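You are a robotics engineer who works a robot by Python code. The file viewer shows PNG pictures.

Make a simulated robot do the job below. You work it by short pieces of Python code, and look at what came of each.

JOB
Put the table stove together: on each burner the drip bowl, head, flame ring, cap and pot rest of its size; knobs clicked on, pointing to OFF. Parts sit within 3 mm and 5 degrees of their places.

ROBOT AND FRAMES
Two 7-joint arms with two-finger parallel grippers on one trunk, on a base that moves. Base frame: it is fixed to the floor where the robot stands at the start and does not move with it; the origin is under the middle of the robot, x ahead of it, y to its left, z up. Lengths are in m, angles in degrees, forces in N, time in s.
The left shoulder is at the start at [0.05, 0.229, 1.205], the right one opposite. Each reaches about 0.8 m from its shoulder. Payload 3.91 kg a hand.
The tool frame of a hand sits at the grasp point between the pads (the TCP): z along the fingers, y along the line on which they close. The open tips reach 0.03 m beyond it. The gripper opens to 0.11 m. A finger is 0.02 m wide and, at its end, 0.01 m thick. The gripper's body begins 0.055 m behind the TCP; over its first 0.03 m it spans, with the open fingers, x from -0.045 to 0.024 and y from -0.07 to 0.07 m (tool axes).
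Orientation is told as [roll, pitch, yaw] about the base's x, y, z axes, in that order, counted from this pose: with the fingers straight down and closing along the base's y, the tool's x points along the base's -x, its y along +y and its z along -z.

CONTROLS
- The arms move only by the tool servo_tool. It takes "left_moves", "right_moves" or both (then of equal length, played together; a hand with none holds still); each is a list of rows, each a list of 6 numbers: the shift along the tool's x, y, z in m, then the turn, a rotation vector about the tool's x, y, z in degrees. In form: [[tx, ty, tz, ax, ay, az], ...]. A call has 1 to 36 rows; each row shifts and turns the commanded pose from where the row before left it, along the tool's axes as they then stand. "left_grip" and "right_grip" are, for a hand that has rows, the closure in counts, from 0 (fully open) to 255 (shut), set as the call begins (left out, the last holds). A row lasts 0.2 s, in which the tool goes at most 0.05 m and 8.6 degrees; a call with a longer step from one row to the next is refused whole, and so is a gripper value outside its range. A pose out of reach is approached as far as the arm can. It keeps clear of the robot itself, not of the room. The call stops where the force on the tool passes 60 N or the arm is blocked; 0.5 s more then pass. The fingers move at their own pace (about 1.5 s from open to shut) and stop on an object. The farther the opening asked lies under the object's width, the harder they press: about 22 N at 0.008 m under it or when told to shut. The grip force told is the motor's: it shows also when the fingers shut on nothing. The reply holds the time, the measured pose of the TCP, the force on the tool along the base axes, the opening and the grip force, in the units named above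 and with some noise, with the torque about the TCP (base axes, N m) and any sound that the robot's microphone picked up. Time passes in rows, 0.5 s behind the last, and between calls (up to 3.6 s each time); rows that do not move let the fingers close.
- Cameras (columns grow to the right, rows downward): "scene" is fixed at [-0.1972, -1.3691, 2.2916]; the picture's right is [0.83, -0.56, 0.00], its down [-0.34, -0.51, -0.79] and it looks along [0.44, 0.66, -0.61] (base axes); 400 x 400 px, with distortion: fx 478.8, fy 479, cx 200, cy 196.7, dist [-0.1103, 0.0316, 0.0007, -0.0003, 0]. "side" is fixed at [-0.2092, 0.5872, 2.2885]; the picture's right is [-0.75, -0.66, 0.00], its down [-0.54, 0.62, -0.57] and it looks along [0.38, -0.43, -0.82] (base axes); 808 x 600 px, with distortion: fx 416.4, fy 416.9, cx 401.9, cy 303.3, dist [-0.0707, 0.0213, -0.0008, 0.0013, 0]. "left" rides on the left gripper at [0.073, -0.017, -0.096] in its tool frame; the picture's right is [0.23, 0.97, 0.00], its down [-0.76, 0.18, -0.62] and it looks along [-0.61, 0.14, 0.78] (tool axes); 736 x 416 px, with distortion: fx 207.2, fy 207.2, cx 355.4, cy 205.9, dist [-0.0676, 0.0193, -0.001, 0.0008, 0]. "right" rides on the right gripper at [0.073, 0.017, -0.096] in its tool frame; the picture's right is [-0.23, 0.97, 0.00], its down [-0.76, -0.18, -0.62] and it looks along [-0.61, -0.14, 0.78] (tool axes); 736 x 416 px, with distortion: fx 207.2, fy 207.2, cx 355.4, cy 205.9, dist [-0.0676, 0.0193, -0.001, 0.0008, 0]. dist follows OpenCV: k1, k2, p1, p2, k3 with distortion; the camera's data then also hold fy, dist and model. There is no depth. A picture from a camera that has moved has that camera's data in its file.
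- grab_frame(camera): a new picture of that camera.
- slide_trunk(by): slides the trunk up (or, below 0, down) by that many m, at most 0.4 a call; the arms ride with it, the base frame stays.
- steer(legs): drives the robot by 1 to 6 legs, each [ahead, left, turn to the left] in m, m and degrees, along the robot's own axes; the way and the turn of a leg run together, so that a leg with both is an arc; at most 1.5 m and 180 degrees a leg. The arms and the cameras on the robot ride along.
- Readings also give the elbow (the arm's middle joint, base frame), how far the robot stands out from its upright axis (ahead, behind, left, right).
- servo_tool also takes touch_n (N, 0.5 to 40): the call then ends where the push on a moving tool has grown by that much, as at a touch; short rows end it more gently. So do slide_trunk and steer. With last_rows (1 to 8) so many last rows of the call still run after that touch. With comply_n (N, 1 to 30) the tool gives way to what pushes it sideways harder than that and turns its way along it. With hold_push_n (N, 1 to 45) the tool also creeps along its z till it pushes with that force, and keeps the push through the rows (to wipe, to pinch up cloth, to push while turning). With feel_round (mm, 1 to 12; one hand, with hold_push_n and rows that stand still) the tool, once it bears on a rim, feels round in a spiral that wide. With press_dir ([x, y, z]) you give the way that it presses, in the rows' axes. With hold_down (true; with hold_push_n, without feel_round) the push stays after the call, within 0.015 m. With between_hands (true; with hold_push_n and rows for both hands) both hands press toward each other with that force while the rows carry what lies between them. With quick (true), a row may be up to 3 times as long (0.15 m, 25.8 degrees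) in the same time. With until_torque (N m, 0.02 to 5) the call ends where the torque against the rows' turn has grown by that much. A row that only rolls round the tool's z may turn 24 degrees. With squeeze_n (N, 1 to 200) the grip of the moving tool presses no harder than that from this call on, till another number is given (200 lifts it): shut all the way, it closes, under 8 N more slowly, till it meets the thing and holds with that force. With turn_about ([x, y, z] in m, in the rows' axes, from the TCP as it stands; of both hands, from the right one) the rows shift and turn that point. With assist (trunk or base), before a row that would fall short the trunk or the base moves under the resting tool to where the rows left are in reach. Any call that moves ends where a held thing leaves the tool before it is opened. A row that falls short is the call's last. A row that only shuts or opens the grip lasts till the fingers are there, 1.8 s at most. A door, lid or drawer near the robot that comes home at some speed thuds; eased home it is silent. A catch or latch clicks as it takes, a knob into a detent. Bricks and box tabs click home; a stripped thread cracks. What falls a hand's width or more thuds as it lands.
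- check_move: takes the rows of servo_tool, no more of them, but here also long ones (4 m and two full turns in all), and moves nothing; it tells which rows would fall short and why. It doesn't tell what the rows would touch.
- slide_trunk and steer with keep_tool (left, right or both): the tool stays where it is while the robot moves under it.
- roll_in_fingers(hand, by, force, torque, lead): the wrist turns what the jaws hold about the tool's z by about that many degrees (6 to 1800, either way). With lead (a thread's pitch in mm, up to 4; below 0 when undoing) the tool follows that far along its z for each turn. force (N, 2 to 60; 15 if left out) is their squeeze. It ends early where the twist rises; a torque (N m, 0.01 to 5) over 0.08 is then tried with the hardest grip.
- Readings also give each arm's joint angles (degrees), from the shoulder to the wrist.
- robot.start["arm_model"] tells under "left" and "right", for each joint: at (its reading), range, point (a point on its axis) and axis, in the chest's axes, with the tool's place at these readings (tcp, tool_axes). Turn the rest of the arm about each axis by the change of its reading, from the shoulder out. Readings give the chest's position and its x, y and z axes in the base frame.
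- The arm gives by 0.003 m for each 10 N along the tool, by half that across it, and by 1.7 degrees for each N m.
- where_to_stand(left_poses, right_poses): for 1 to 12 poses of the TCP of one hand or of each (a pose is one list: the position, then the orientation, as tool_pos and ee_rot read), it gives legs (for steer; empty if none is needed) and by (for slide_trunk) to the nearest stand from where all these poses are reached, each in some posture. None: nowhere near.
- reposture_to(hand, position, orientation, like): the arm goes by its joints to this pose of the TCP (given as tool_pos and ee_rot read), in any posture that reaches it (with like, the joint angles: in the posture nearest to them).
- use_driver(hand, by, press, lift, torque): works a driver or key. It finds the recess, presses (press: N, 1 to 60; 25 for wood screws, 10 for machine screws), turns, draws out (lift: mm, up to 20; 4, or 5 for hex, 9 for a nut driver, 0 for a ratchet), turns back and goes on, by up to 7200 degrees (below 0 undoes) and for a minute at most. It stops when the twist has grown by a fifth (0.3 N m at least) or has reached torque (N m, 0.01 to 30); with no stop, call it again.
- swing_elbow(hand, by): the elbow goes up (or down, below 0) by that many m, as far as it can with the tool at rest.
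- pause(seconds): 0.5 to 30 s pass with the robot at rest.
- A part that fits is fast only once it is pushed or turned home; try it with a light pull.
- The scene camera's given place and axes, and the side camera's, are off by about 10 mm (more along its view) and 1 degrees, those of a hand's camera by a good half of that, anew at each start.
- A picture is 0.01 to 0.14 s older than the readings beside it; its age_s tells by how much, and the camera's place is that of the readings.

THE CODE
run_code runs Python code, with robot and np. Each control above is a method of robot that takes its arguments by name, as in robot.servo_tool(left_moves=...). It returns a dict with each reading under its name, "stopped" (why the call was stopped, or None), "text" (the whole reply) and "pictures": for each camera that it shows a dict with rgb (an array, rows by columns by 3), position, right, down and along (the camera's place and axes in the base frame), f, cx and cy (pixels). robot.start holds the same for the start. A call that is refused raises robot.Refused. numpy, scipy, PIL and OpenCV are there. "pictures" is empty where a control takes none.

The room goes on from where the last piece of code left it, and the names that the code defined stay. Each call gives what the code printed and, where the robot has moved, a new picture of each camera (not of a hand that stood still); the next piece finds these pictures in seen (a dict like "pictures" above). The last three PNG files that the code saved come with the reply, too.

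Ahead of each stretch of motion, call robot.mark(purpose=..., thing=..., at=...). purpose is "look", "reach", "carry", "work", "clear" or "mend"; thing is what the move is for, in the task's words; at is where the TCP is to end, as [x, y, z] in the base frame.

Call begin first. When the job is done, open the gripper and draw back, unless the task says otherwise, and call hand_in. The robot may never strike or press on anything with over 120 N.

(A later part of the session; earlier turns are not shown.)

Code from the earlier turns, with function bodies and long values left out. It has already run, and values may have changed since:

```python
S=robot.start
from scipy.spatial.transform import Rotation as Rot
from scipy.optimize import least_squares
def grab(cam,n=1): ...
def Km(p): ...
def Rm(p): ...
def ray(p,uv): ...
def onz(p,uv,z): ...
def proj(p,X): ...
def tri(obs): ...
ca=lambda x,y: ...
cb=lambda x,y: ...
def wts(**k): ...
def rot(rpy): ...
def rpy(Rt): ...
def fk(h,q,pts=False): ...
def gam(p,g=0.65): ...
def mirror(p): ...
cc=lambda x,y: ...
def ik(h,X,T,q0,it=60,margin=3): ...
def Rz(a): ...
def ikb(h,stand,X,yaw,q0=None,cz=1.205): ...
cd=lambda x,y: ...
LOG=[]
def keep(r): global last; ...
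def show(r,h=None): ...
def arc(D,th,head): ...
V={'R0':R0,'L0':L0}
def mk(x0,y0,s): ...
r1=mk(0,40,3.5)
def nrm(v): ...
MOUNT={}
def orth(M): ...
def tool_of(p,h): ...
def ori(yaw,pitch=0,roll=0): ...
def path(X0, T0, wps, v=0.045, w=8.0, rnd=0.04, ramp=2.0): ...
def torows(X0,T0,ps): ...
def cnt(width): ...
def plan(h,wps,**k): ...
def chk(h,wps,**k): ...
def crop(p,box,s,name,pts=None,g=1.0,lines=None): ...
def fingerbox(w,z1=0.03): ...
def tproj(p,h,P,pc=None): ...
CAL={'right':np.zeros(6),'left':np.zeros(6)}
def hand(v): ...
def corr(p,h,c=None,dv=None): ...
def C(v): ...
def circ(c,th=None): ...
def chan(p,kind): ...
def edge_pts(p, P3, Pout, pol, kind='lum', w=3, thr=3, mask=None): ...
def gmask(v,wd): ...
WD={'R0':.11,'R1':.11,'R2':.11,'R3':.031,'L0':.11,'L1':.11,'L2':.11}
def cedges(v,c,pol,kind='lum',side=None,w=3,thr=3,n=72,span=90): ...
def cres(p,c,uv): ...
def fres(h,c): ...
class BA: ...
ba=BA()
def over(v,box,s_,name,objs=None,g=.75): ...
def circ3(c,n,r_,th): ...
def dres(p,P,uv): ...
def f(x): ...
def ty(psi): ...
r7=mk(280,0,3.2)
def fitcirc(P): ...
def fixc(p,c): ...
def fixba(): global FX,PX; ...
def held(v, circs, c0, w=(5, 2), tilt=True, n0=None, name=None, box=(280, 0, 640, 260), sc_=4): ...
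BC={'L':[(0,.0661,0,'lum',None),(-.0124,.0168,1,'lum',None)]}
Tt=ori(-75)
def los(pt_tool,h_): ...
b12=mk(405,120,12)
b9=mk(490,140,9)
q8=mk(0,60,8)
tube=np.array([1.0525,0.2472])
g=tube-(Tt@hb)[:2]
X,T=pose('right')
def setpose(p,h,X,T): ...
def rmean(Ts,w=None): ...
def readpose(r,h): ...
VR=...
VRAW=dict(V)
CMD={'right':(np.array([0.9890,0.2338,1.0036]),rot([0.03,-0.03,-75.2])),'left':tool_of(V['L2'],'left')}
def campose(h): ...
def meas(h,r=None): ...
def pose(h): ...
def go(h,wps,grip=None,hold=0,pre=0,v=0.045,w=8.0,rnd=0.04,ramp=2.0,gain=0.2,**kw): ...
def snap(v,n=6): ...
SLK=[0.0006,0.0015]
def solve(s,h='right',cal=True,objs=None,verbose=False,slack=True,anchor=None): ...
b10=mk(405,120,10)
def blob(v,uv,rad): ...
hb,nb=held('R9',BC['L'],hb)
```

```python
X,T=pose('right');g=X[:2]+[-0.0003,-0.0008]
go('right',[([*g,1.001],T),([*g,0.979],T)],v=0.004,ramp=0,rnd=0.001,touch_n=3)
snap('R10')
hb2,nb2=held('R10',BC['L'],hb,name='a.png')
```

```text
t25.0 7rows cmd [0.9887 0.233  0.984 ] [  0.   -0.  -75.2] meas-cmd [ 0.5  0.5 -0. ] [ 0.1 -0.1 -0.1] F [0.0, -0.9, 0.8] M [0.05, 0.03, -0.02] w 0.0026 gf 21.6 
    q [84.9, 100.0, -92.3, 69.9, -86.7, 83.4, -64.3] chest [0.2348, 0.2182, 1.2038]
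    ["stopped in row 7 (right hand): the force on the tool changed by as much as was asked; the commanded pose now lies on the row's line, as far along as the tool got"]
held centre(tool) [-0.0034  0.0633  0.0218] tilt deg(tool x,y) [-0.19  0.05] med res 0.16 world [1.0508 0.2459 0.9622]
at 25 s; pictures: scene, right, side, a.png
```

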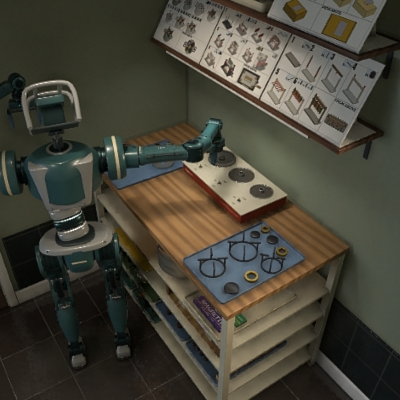

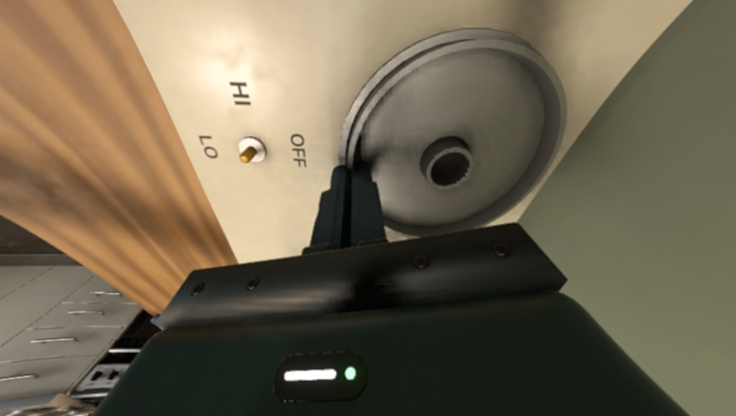

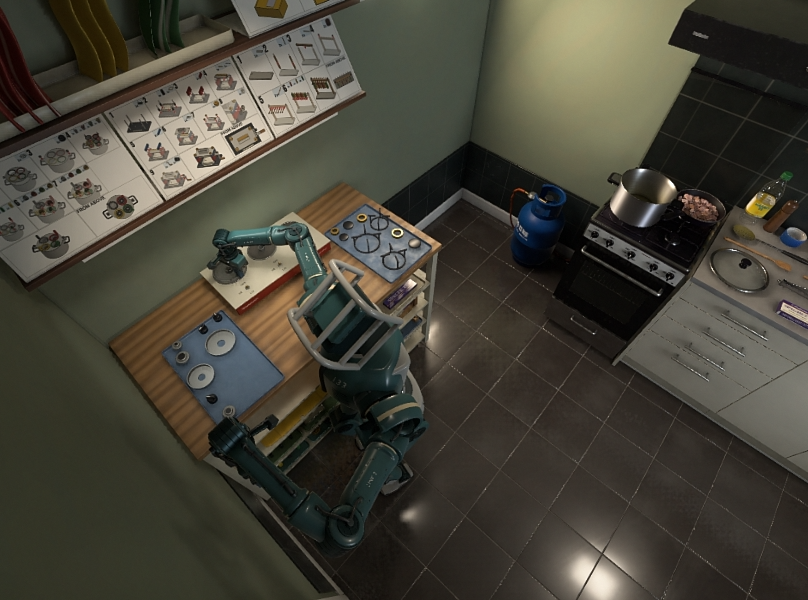

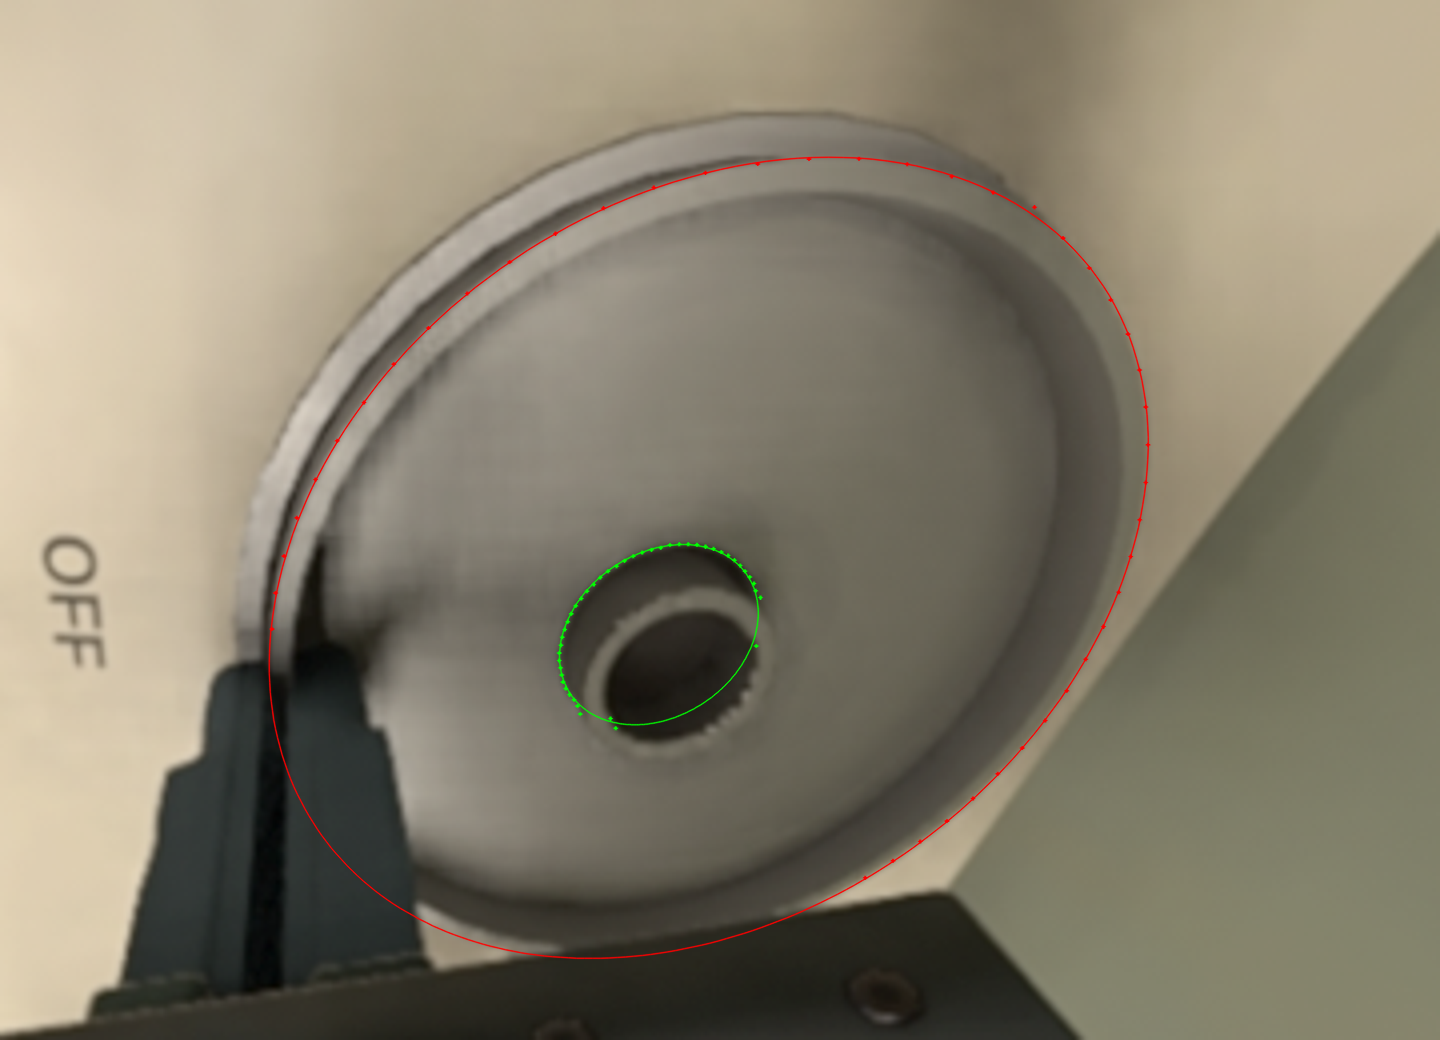

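```python
X,T=pose('right')
robot.mark(purpose='clear',thing='large drip bowl',at=list(X+[-0.01,0,0.06]))
go('right',[(X+[0,0,0.03],T),(X+[-0.01,0,0.06],T)],grip=cnt(0.03),pre=2,ramp=1.5)
snap('R11')
cM=ba.c('bowlM','rim');g=cM[:2]-0.0565*ty(-75)
robot.mark(purpose='reach',thing='medium drip bowl',at=[*g,0.9195])
go('right',[([g[0]+0.02,g[1]-0.03,1.04],ori(-75)),([*g,0.97],ori(-75))],rnd=0.06)
snap('R12')
crop(V['R11'],(200,0,660,280),3,'a.png',g=.8)
over('R12',(280,0,736,280),3.2,'b.png',objs=['bowlM','bowlS'])
```

```text
t26.9 5rows cmd [0.9788 0.2327 1.0443] [  0.1  -0.  -75.2] meas-cmd [ 0.3 -1.4  1.6] [ 0.1 -0.1 -0.1] F [-0.1, 0.6, -0.3] M [0.0, -0.02, 0.0] w 0.0299 gf 0.1 
    q [86.6, 102.1, -81.9, 73.7, -90.7, 94.6, -62.3] chest [0.235, 0.2182, 1.2039]
t29.4 10rows cmd [0.777  0.4518 0.9703] [  0.   0. -75.] meas-cmd [-0.3  0.1  1.4] [0.2 0.  0.2] F [-0.6, -0.2, 0.0] M [-0.02, 0.01, -0.01] w 0.0299 gf 0.1 
    q [79.1, 81.1, -86.2, 103.9, -93.3, 83.4, -11.4] chest [0.2365, 0.2168, 1.2075]
at 29 s; pictures: scene, right, side, a.png, b.png
```

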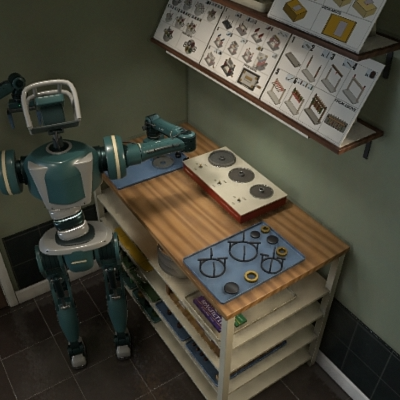

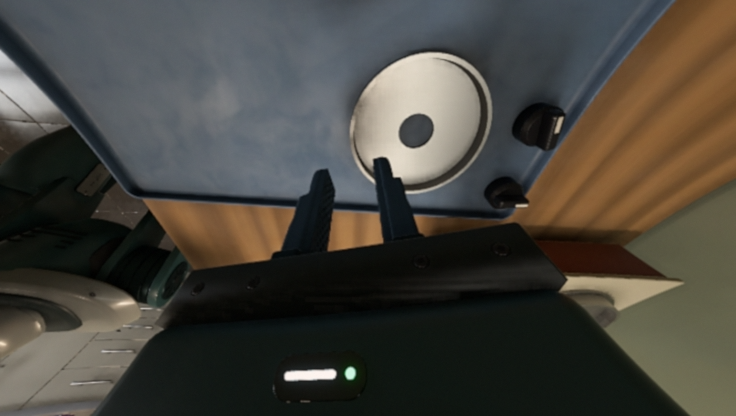

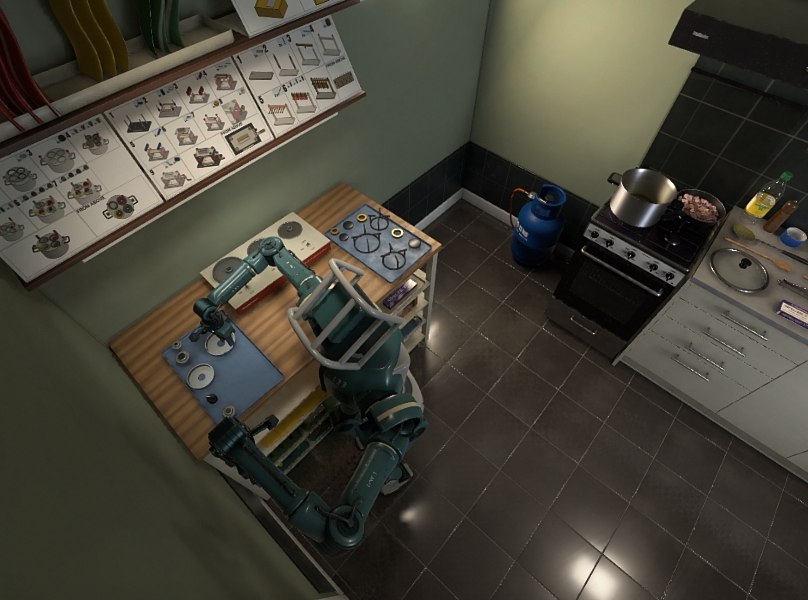

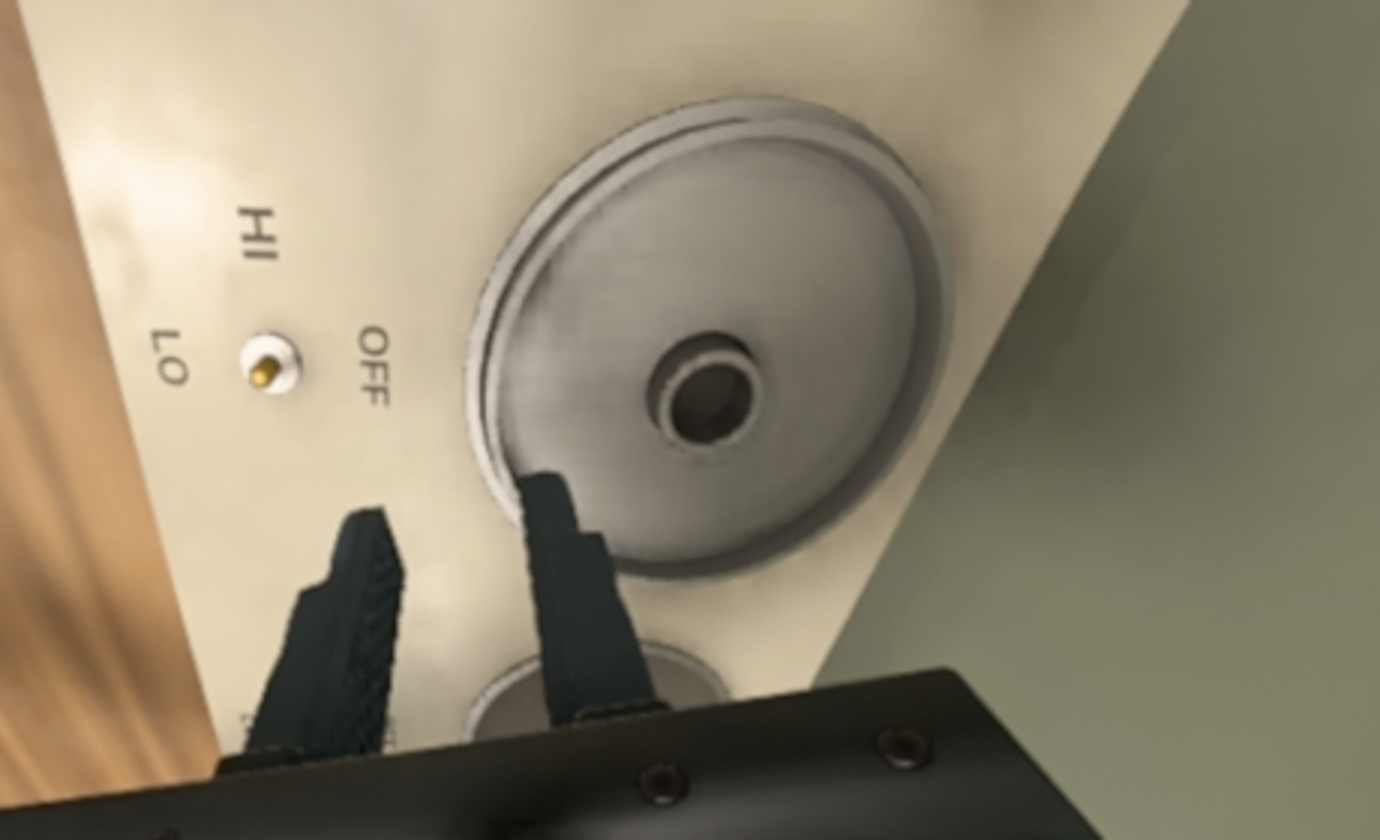

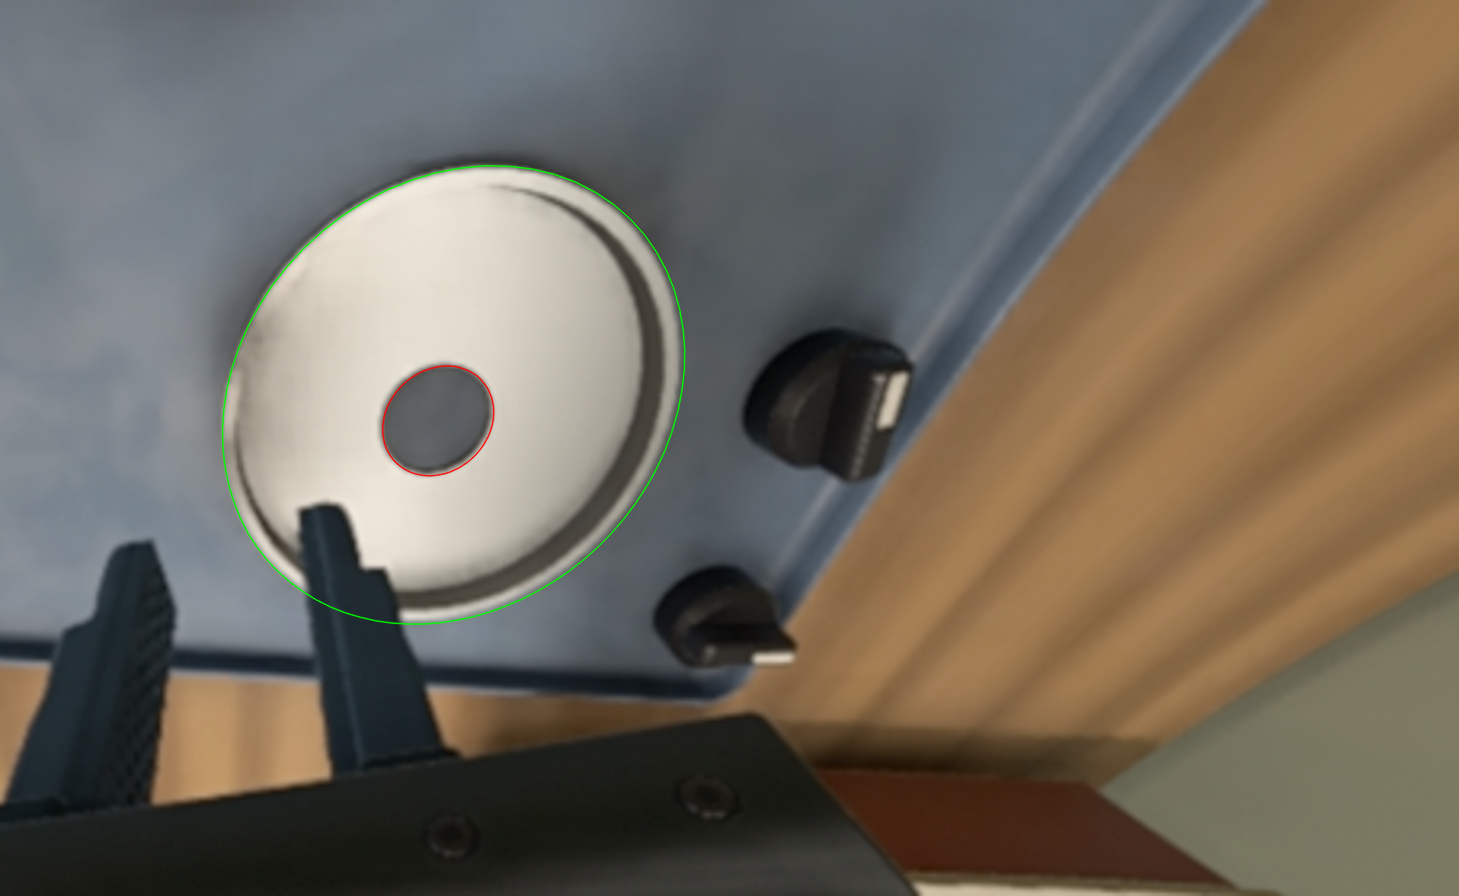

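```python
BC['M']=[(0,.0587,0,'lum',None),(-.0124,.0152,1,'lum',None)];BC['S']=[(0,.0497,0,'lum',None),(-.0124,.0134,1,'lum',None)]
X,T=pose('right');c,n=held('R12',BC['M'],T.T@(cM[:3]-X));cw=X+T@c
g=cw[:2]-0.0565*ty(-75)
go('right',[([*g,0.9195],ori(-75))],v=0.025,ramp=1.5)
snap('R13');X,T=pose('right');c,n=held('R13',BC['M'],T.T@(cw-X),name='a.png')
if np.linalg.norm(c[:2]-[0,0.0565])<0.003:
    robot.mark(purpose='carry',thing='medium drip bowl',at=[0.989,0.068,0.984])
    go('right',[],grip=255,hold=1)
    Tt=ori(-80);tM=np.array([1.044,0.0815,0.9625]);tgt=tM-Tt@los(c+[0,0,.0124],0.02)
    go('right',[(X+[0,0,0.09],T),([0.83,0.30,1.055],None),(tgt+[-0.02,0.03,0.04],Tt),(tgt,Tt)],v=0.045,rnd=0.06)
    snap('R14');hb,nb=held('R14',BC['M'],c,name='b.png',box=(200,0,640,280),sc_=3.2)
```

```text
held centre(tool) [-0.0005  0.0566  0.076 ] tilt deg(tool x,y) [0.28 0.22] med res 0.1 world [0.8318 0.4661 0.8943]
t30.5 4rows cmd [0.7771 0.4516 0.9196] [ -0.   0. -75.] meas-cmd [-0.6  0.3  0.5] [0.1 0.1 0.2] F [0.8, 0.3, -0.2] M [-0.01, -0.02, 0.0] w 0.0299 gf 0.1 
    q [73.5, 79.3, -88.8, 101.7, -96.1, 75.7, -11.3] chest [0.2365, 0.2169, 1.2075]
held centre(tool) [-0.0009  0.0566  0.0267] tilt deg(tool x,y) [ 0.22 -0.12] med res 0.16 world [0.832  0.4654 0.8928]
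t31.3 1rows cmd [0.7771 0.4516 0.9196] [ -0.   0. -75.] meas-cmd [-0.4 -0.2  0.6] [0.1 0.  0.1] F [0.2, 0.1, 1.4] M [-0.02, 0.02, -0.02] w 0.0022 gf 21.1 
    q [73.5, 79.4, -88.8, 101.8, -96.1, 75.7, -11.2] chest [0.2364, 0.2168, 1.2075]
t34.7 14rows cmd [0.9806 0.0819 1.0217] [ -0.1  -0.  -80. ] meas-cmd [ 0.2 -0.9  0.5] [-0.   0.3 -0.2] F [0.0, -1.4, -0.3] M [-0.02, 0.04, -0.02] w 0.0022 gf 22.1 
    q [88.5, 116.7, -87.5, 69.4, -89.7, 91.5, -76.5] chest [0.2358, 0.2176, 1.2017]
held centre(tool) [0.0002 0.0554 0.0261] tilt deg(tool x,y) [-0.08  0.38] med res 0.16 world [1.0352 0.0917 0.9956]
at 35 s; pictures: scene, right, side, a.png, b.png
```

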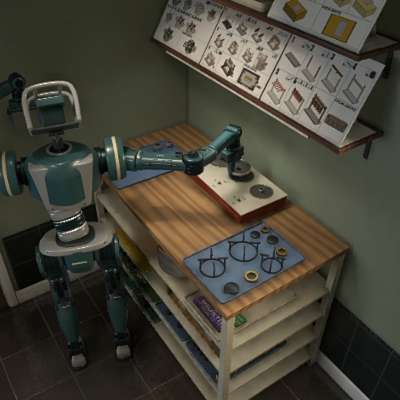

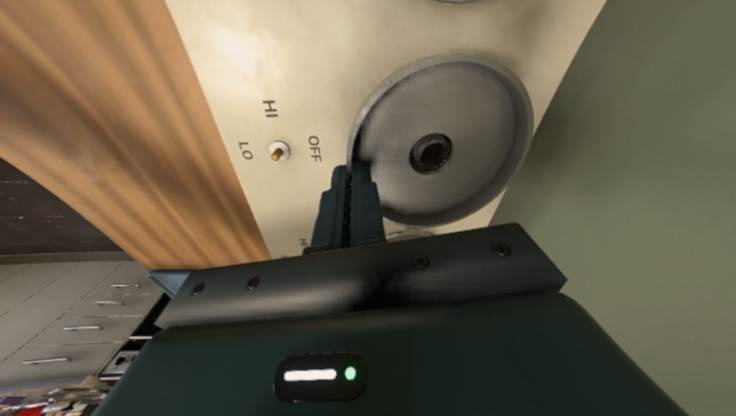

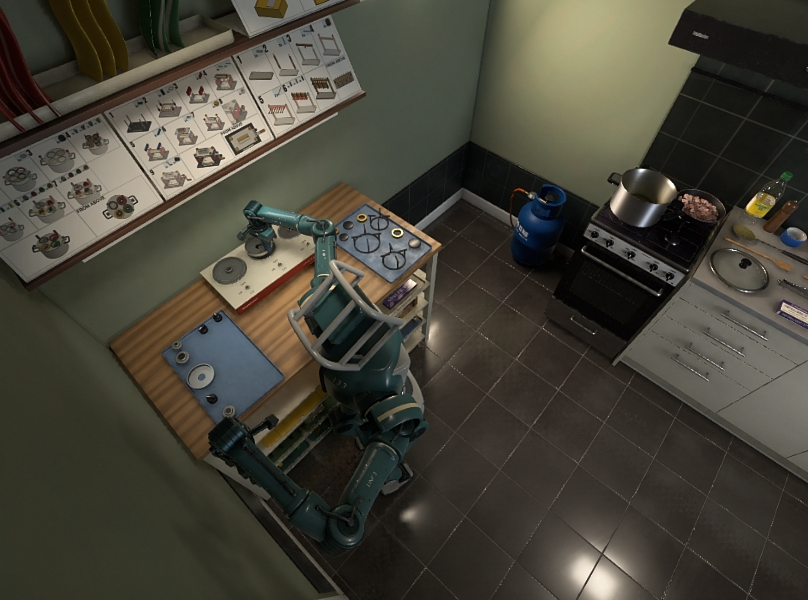

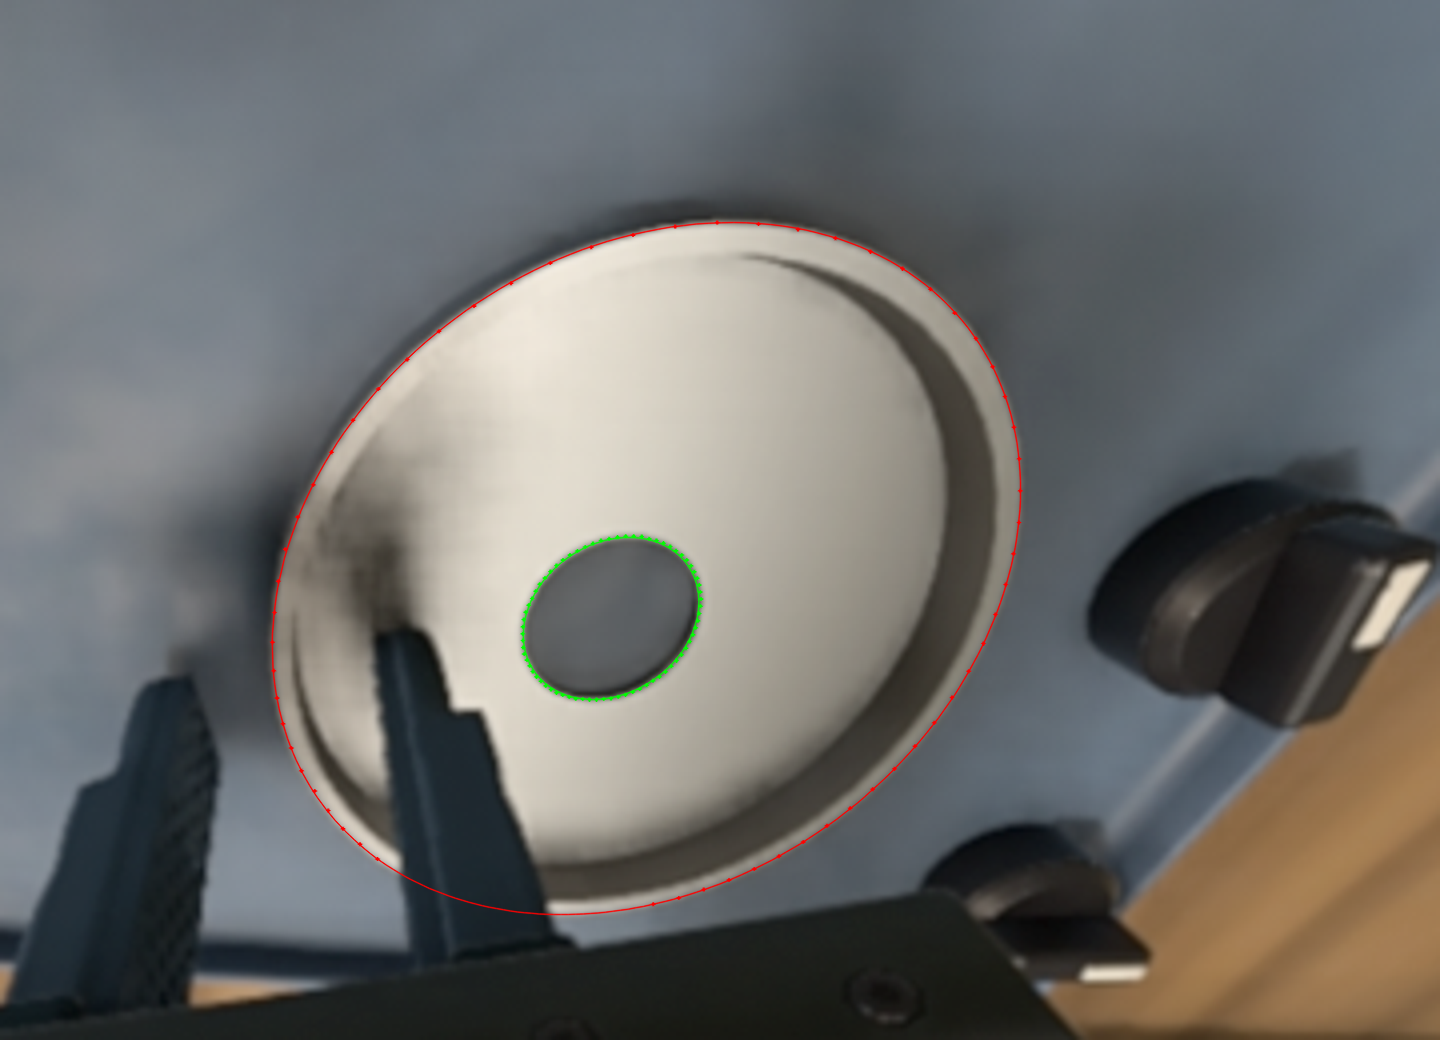

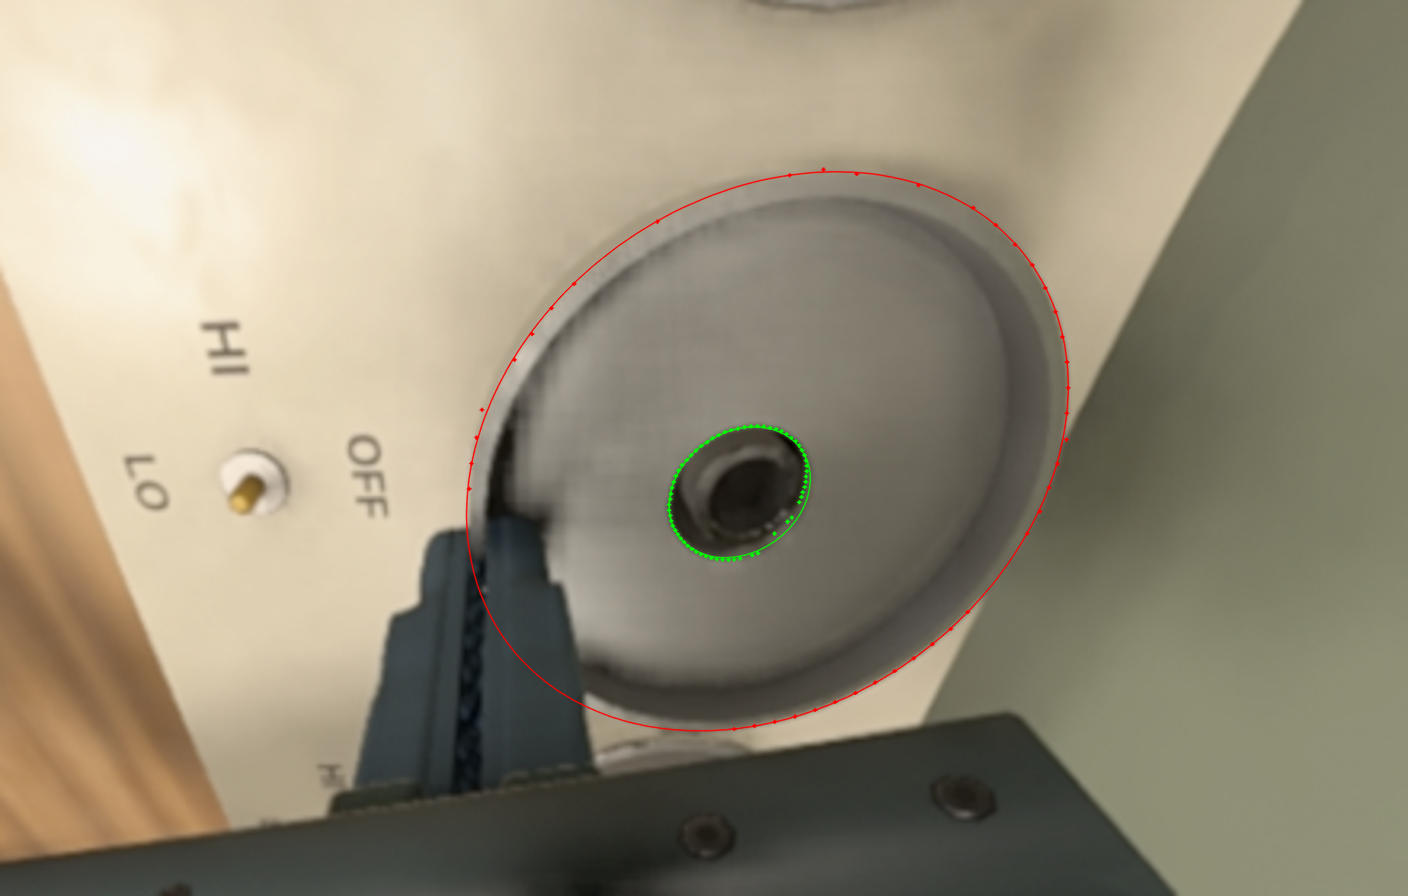

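```python
BC['M']=[(0,.058,0,'lum',None),(-.0124,.015,1,'lum',('near',110))]
hb,nb=held('R14',BC['M'],hb)
def fitat(v,c,pol,kind='lum',w=(4,2),side=None,span=90,free_r=True,thr=2,n=36):
    c=np.array(c,float);p=C(v)
    for ww in w:
        uv=cedges(v,c,pol,kind,side=side,w=ww,thr=thr,n=n,span=span)
        s=least_squares(lambda x:np.r_[cres(p,[x[0],x[1],c[2],x[2]],uv),(x[2]-c[3])/(0.003 if free_r else 1e-5)],c[[0,1,3]],x_scale=1e-3,loss='cauchy',f_scale=0.4)
        c[[0,1,3]]=s.x
    print('circle',c.round(4),len(uv),'med res %.2f'%np.median(np.abs(s.fun)));return c,uv
def ov(v,box,s_,name,cs,g=.75): return crop(V[v],box,s_,name,g=g,lines=[proj(C(v),circ(c)) for c,_ in cs],pts=[u for _,u in cs if u is not None])
q=mk(200,0,3.2);c0=onz(C('R14'),q(752,493),0.9622)
t=fitat('R14',[*c0,0.010],1,w=(3,2))
ov('R14',(395,115,475,190),10,'a.png',[t])
X,T=pose('right');print(X+T@hb)
```

```text
held centre(tool) [0.001  0.0551 0.0248] tilt deg(tool x,y) [-0.07  0.28] med res 0.11 world [1.0347 0.0924 0.9969]
circle [1.0451 0.0817 0.9622 0.01  ] 33 med res 0.10
[1.03465663 0.09240309 0.99690113]
at 35 s; pictures: a.png
```

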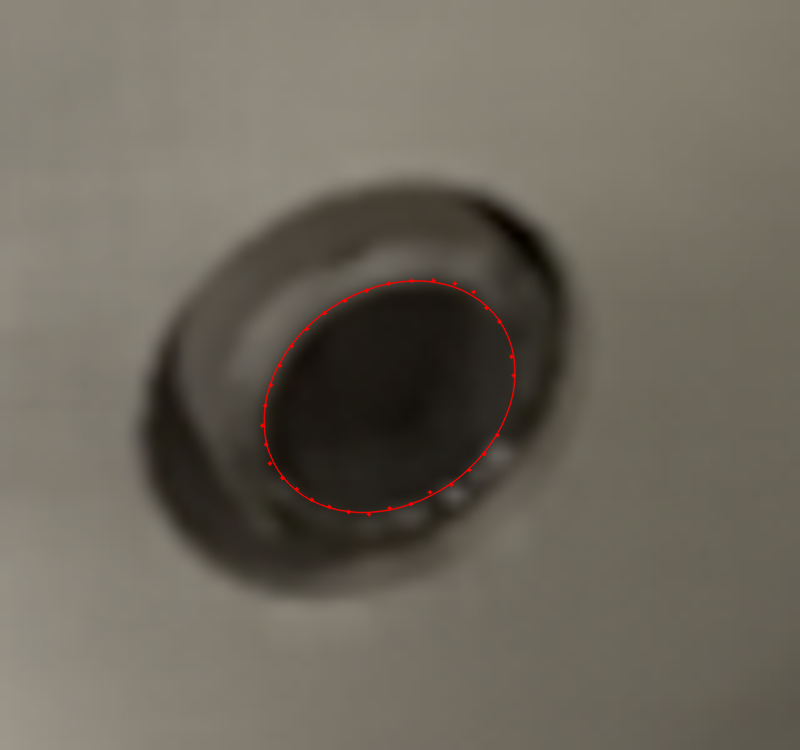

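```python
TM=t[0].copy();X,T=pose('right');g=TM[:2]-(T@hb)[:2]
go('right',[([*g,1.009],T),([*g,0.982],T)],v=0.005,ramp=0,rnd=0.002,touch_n=3)
snap('R15');hb2,nb2=held('R15',BC['M'],hb,name='a.png',box=(200,0,640,280),sc_=3.2)
```

```text
t37.3 10rows cmd [0.9911 0.0712 0.9872] [ -0.1  -0.  -80. ] meas-cmd [ 0.5  0.6 -0. ] [ 0.1  0.1 -0.1] F [0.2, 0.3, 0.9] M [-0.03, -0.04, 0.0] w 0.0022 gf 21.6 
    q [89.1, 115.0, -94.9, 64.4, -87.1, 85.2, -79.7] chest [0.2356, 0.2176, 1.2016]
    ["stopped in row 10 (right hand): the force on the tool changed by as much as was asked; the commanded pose now lies on the row's line, as far along as the tool got"]
held centre(tool) [0.0008 0.0551 0.0244] tilt deg(tool x,y) [-0.19 -0.64] med res 0.12 world [1.0452 0.0815 0.9628]
at 37 s; pictures: scene, right, side, a.png
```

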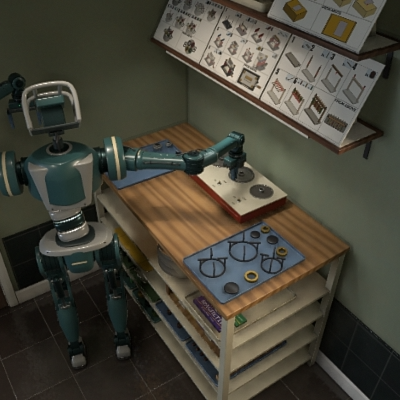

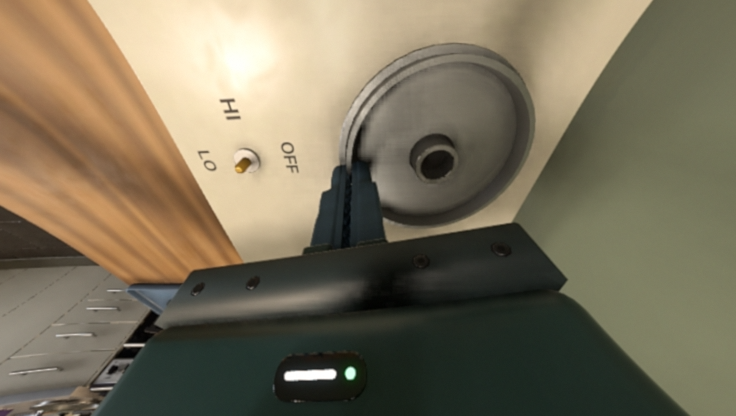

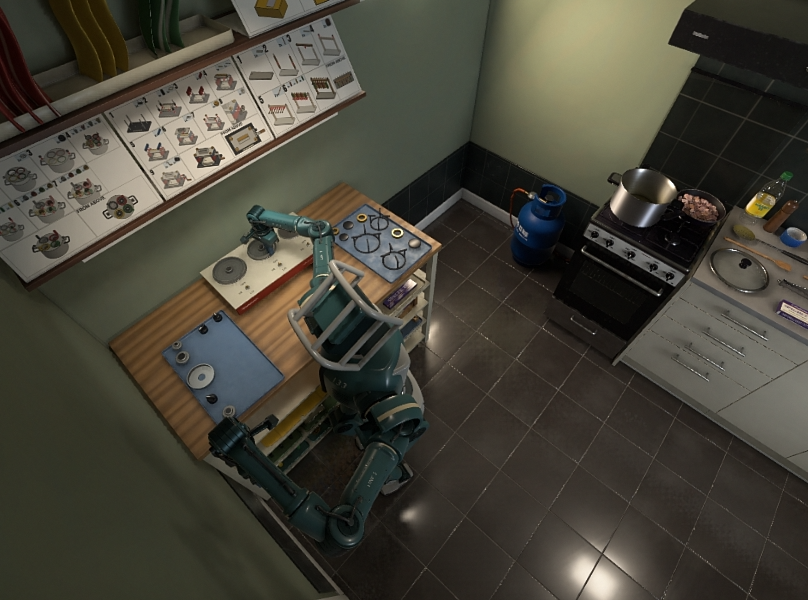

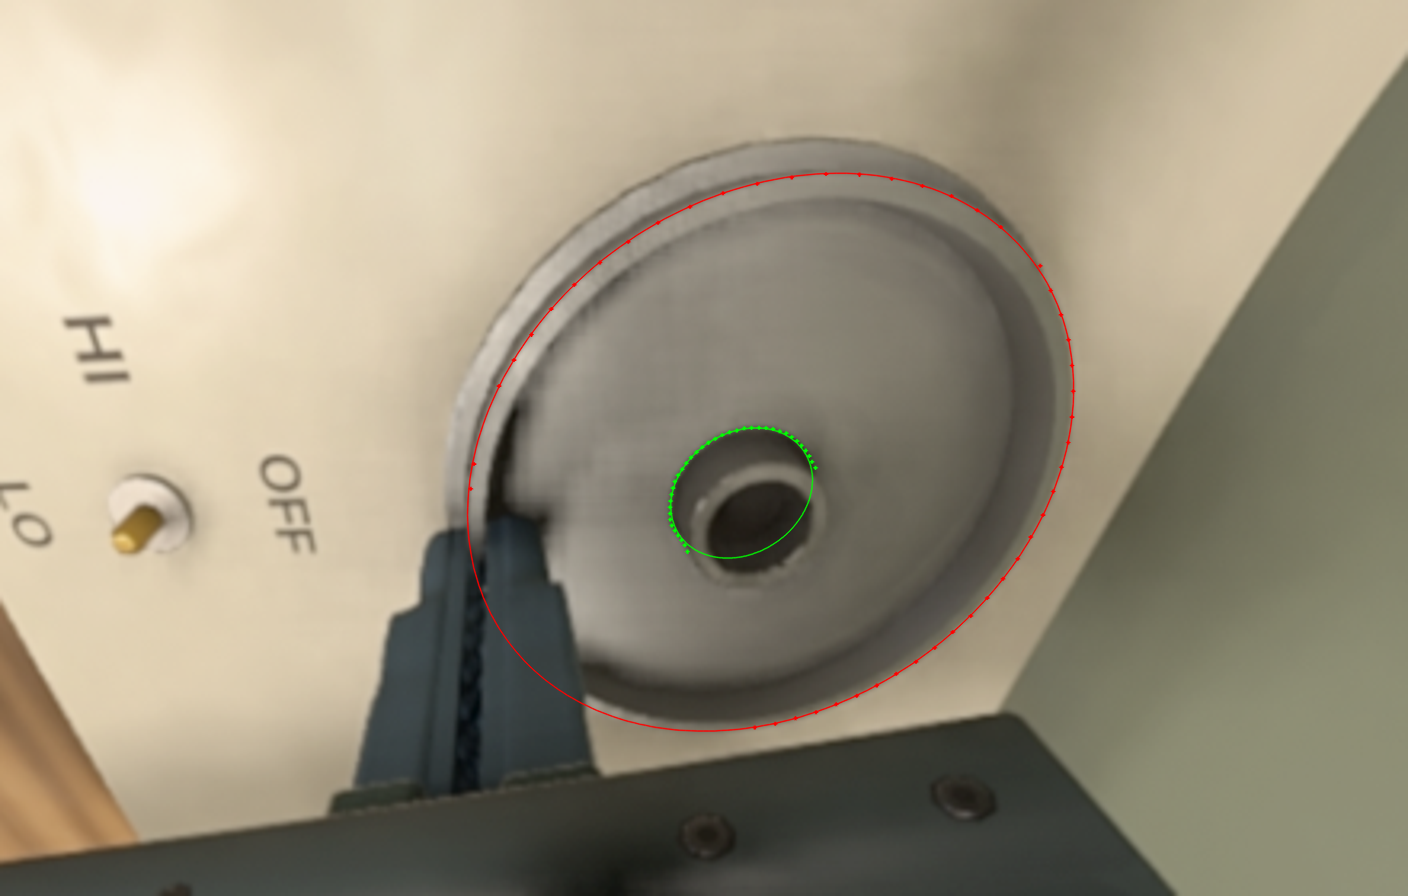

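```python
X,T=pose('right')
robot.mark(purpose='clear',thing='medium drip bowl',at=list(X+[-0.01,0,0.06]))
go('right',[(X+[0,0,0.03],T),(X+[-0.01,0,0.06],T)],grip=cnt(0.03),pre=2,ramp=1.5)
snap('R16')
cS=ba.c('bowlS','rim');g=cS[:2]-0.0478*ty(-60)
robot.mark(purpose='reach',thing='small drip bowl',at=[*g,0.9185])
go('right',[([0.78,0.45,1.04],ori(-65)),([*g,0.975],ori(-60))],rnd=0.1)
snap('R17')
crop(V['R16'],(200,0,660,280),3,'a.png',g=.8)
BC['S']=[(0,.050,0,'lum',None),(-.0124,.0132,1,'lum',('near',110))]
X,T=pose('right');c,n=held('R17',BC['S'],T.T@(cS[:3]-X),name='b.png',box=(280,0,736,280),sc_=3.2);cw=X+T@c
```

```text
t39.2 5rows cmd [0.9811 0.0712 1.0469] [ -0.1   0.  -80.1] meas-cmd [ 0.3  0.4 -1.4] [ 0.   0.1 -0.2] F [-0.7, -0.2, 0.2] M [-0.01, 0.01, -0.01] w 0.0302 gf 0.0 
    q [84.4, 117.5, -82.1, 68.4, -88.6, 93.8, -77.9] chest [0.2358, 0.2176, 1.2017]
t42.7 15rows cmd [0.7233 0.5755 0.9755] [  0.    0.  -60.1] meas-cmd [0.3 0.8 2.4] [ 0.2  0.1 -0.3] F [0.2, 0.4, -0.2] M [0.01, 0.02, 0.0] w 0.0302 gf 0.1 
    q [80.2, 57.5, -82.7, 88.6, -95.2, 88.7, -18.1] chest [0.2365, 0.217, 1.2031]
held centre(tool) [0.0014 0.0486 0.0803] tilt deg(tool x,y) [-1.1   0.16] med res 0.16 world [0.7646 0.601  0.8951]
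at 43 s; pictures: scene, right, side, a.png, b.png
```

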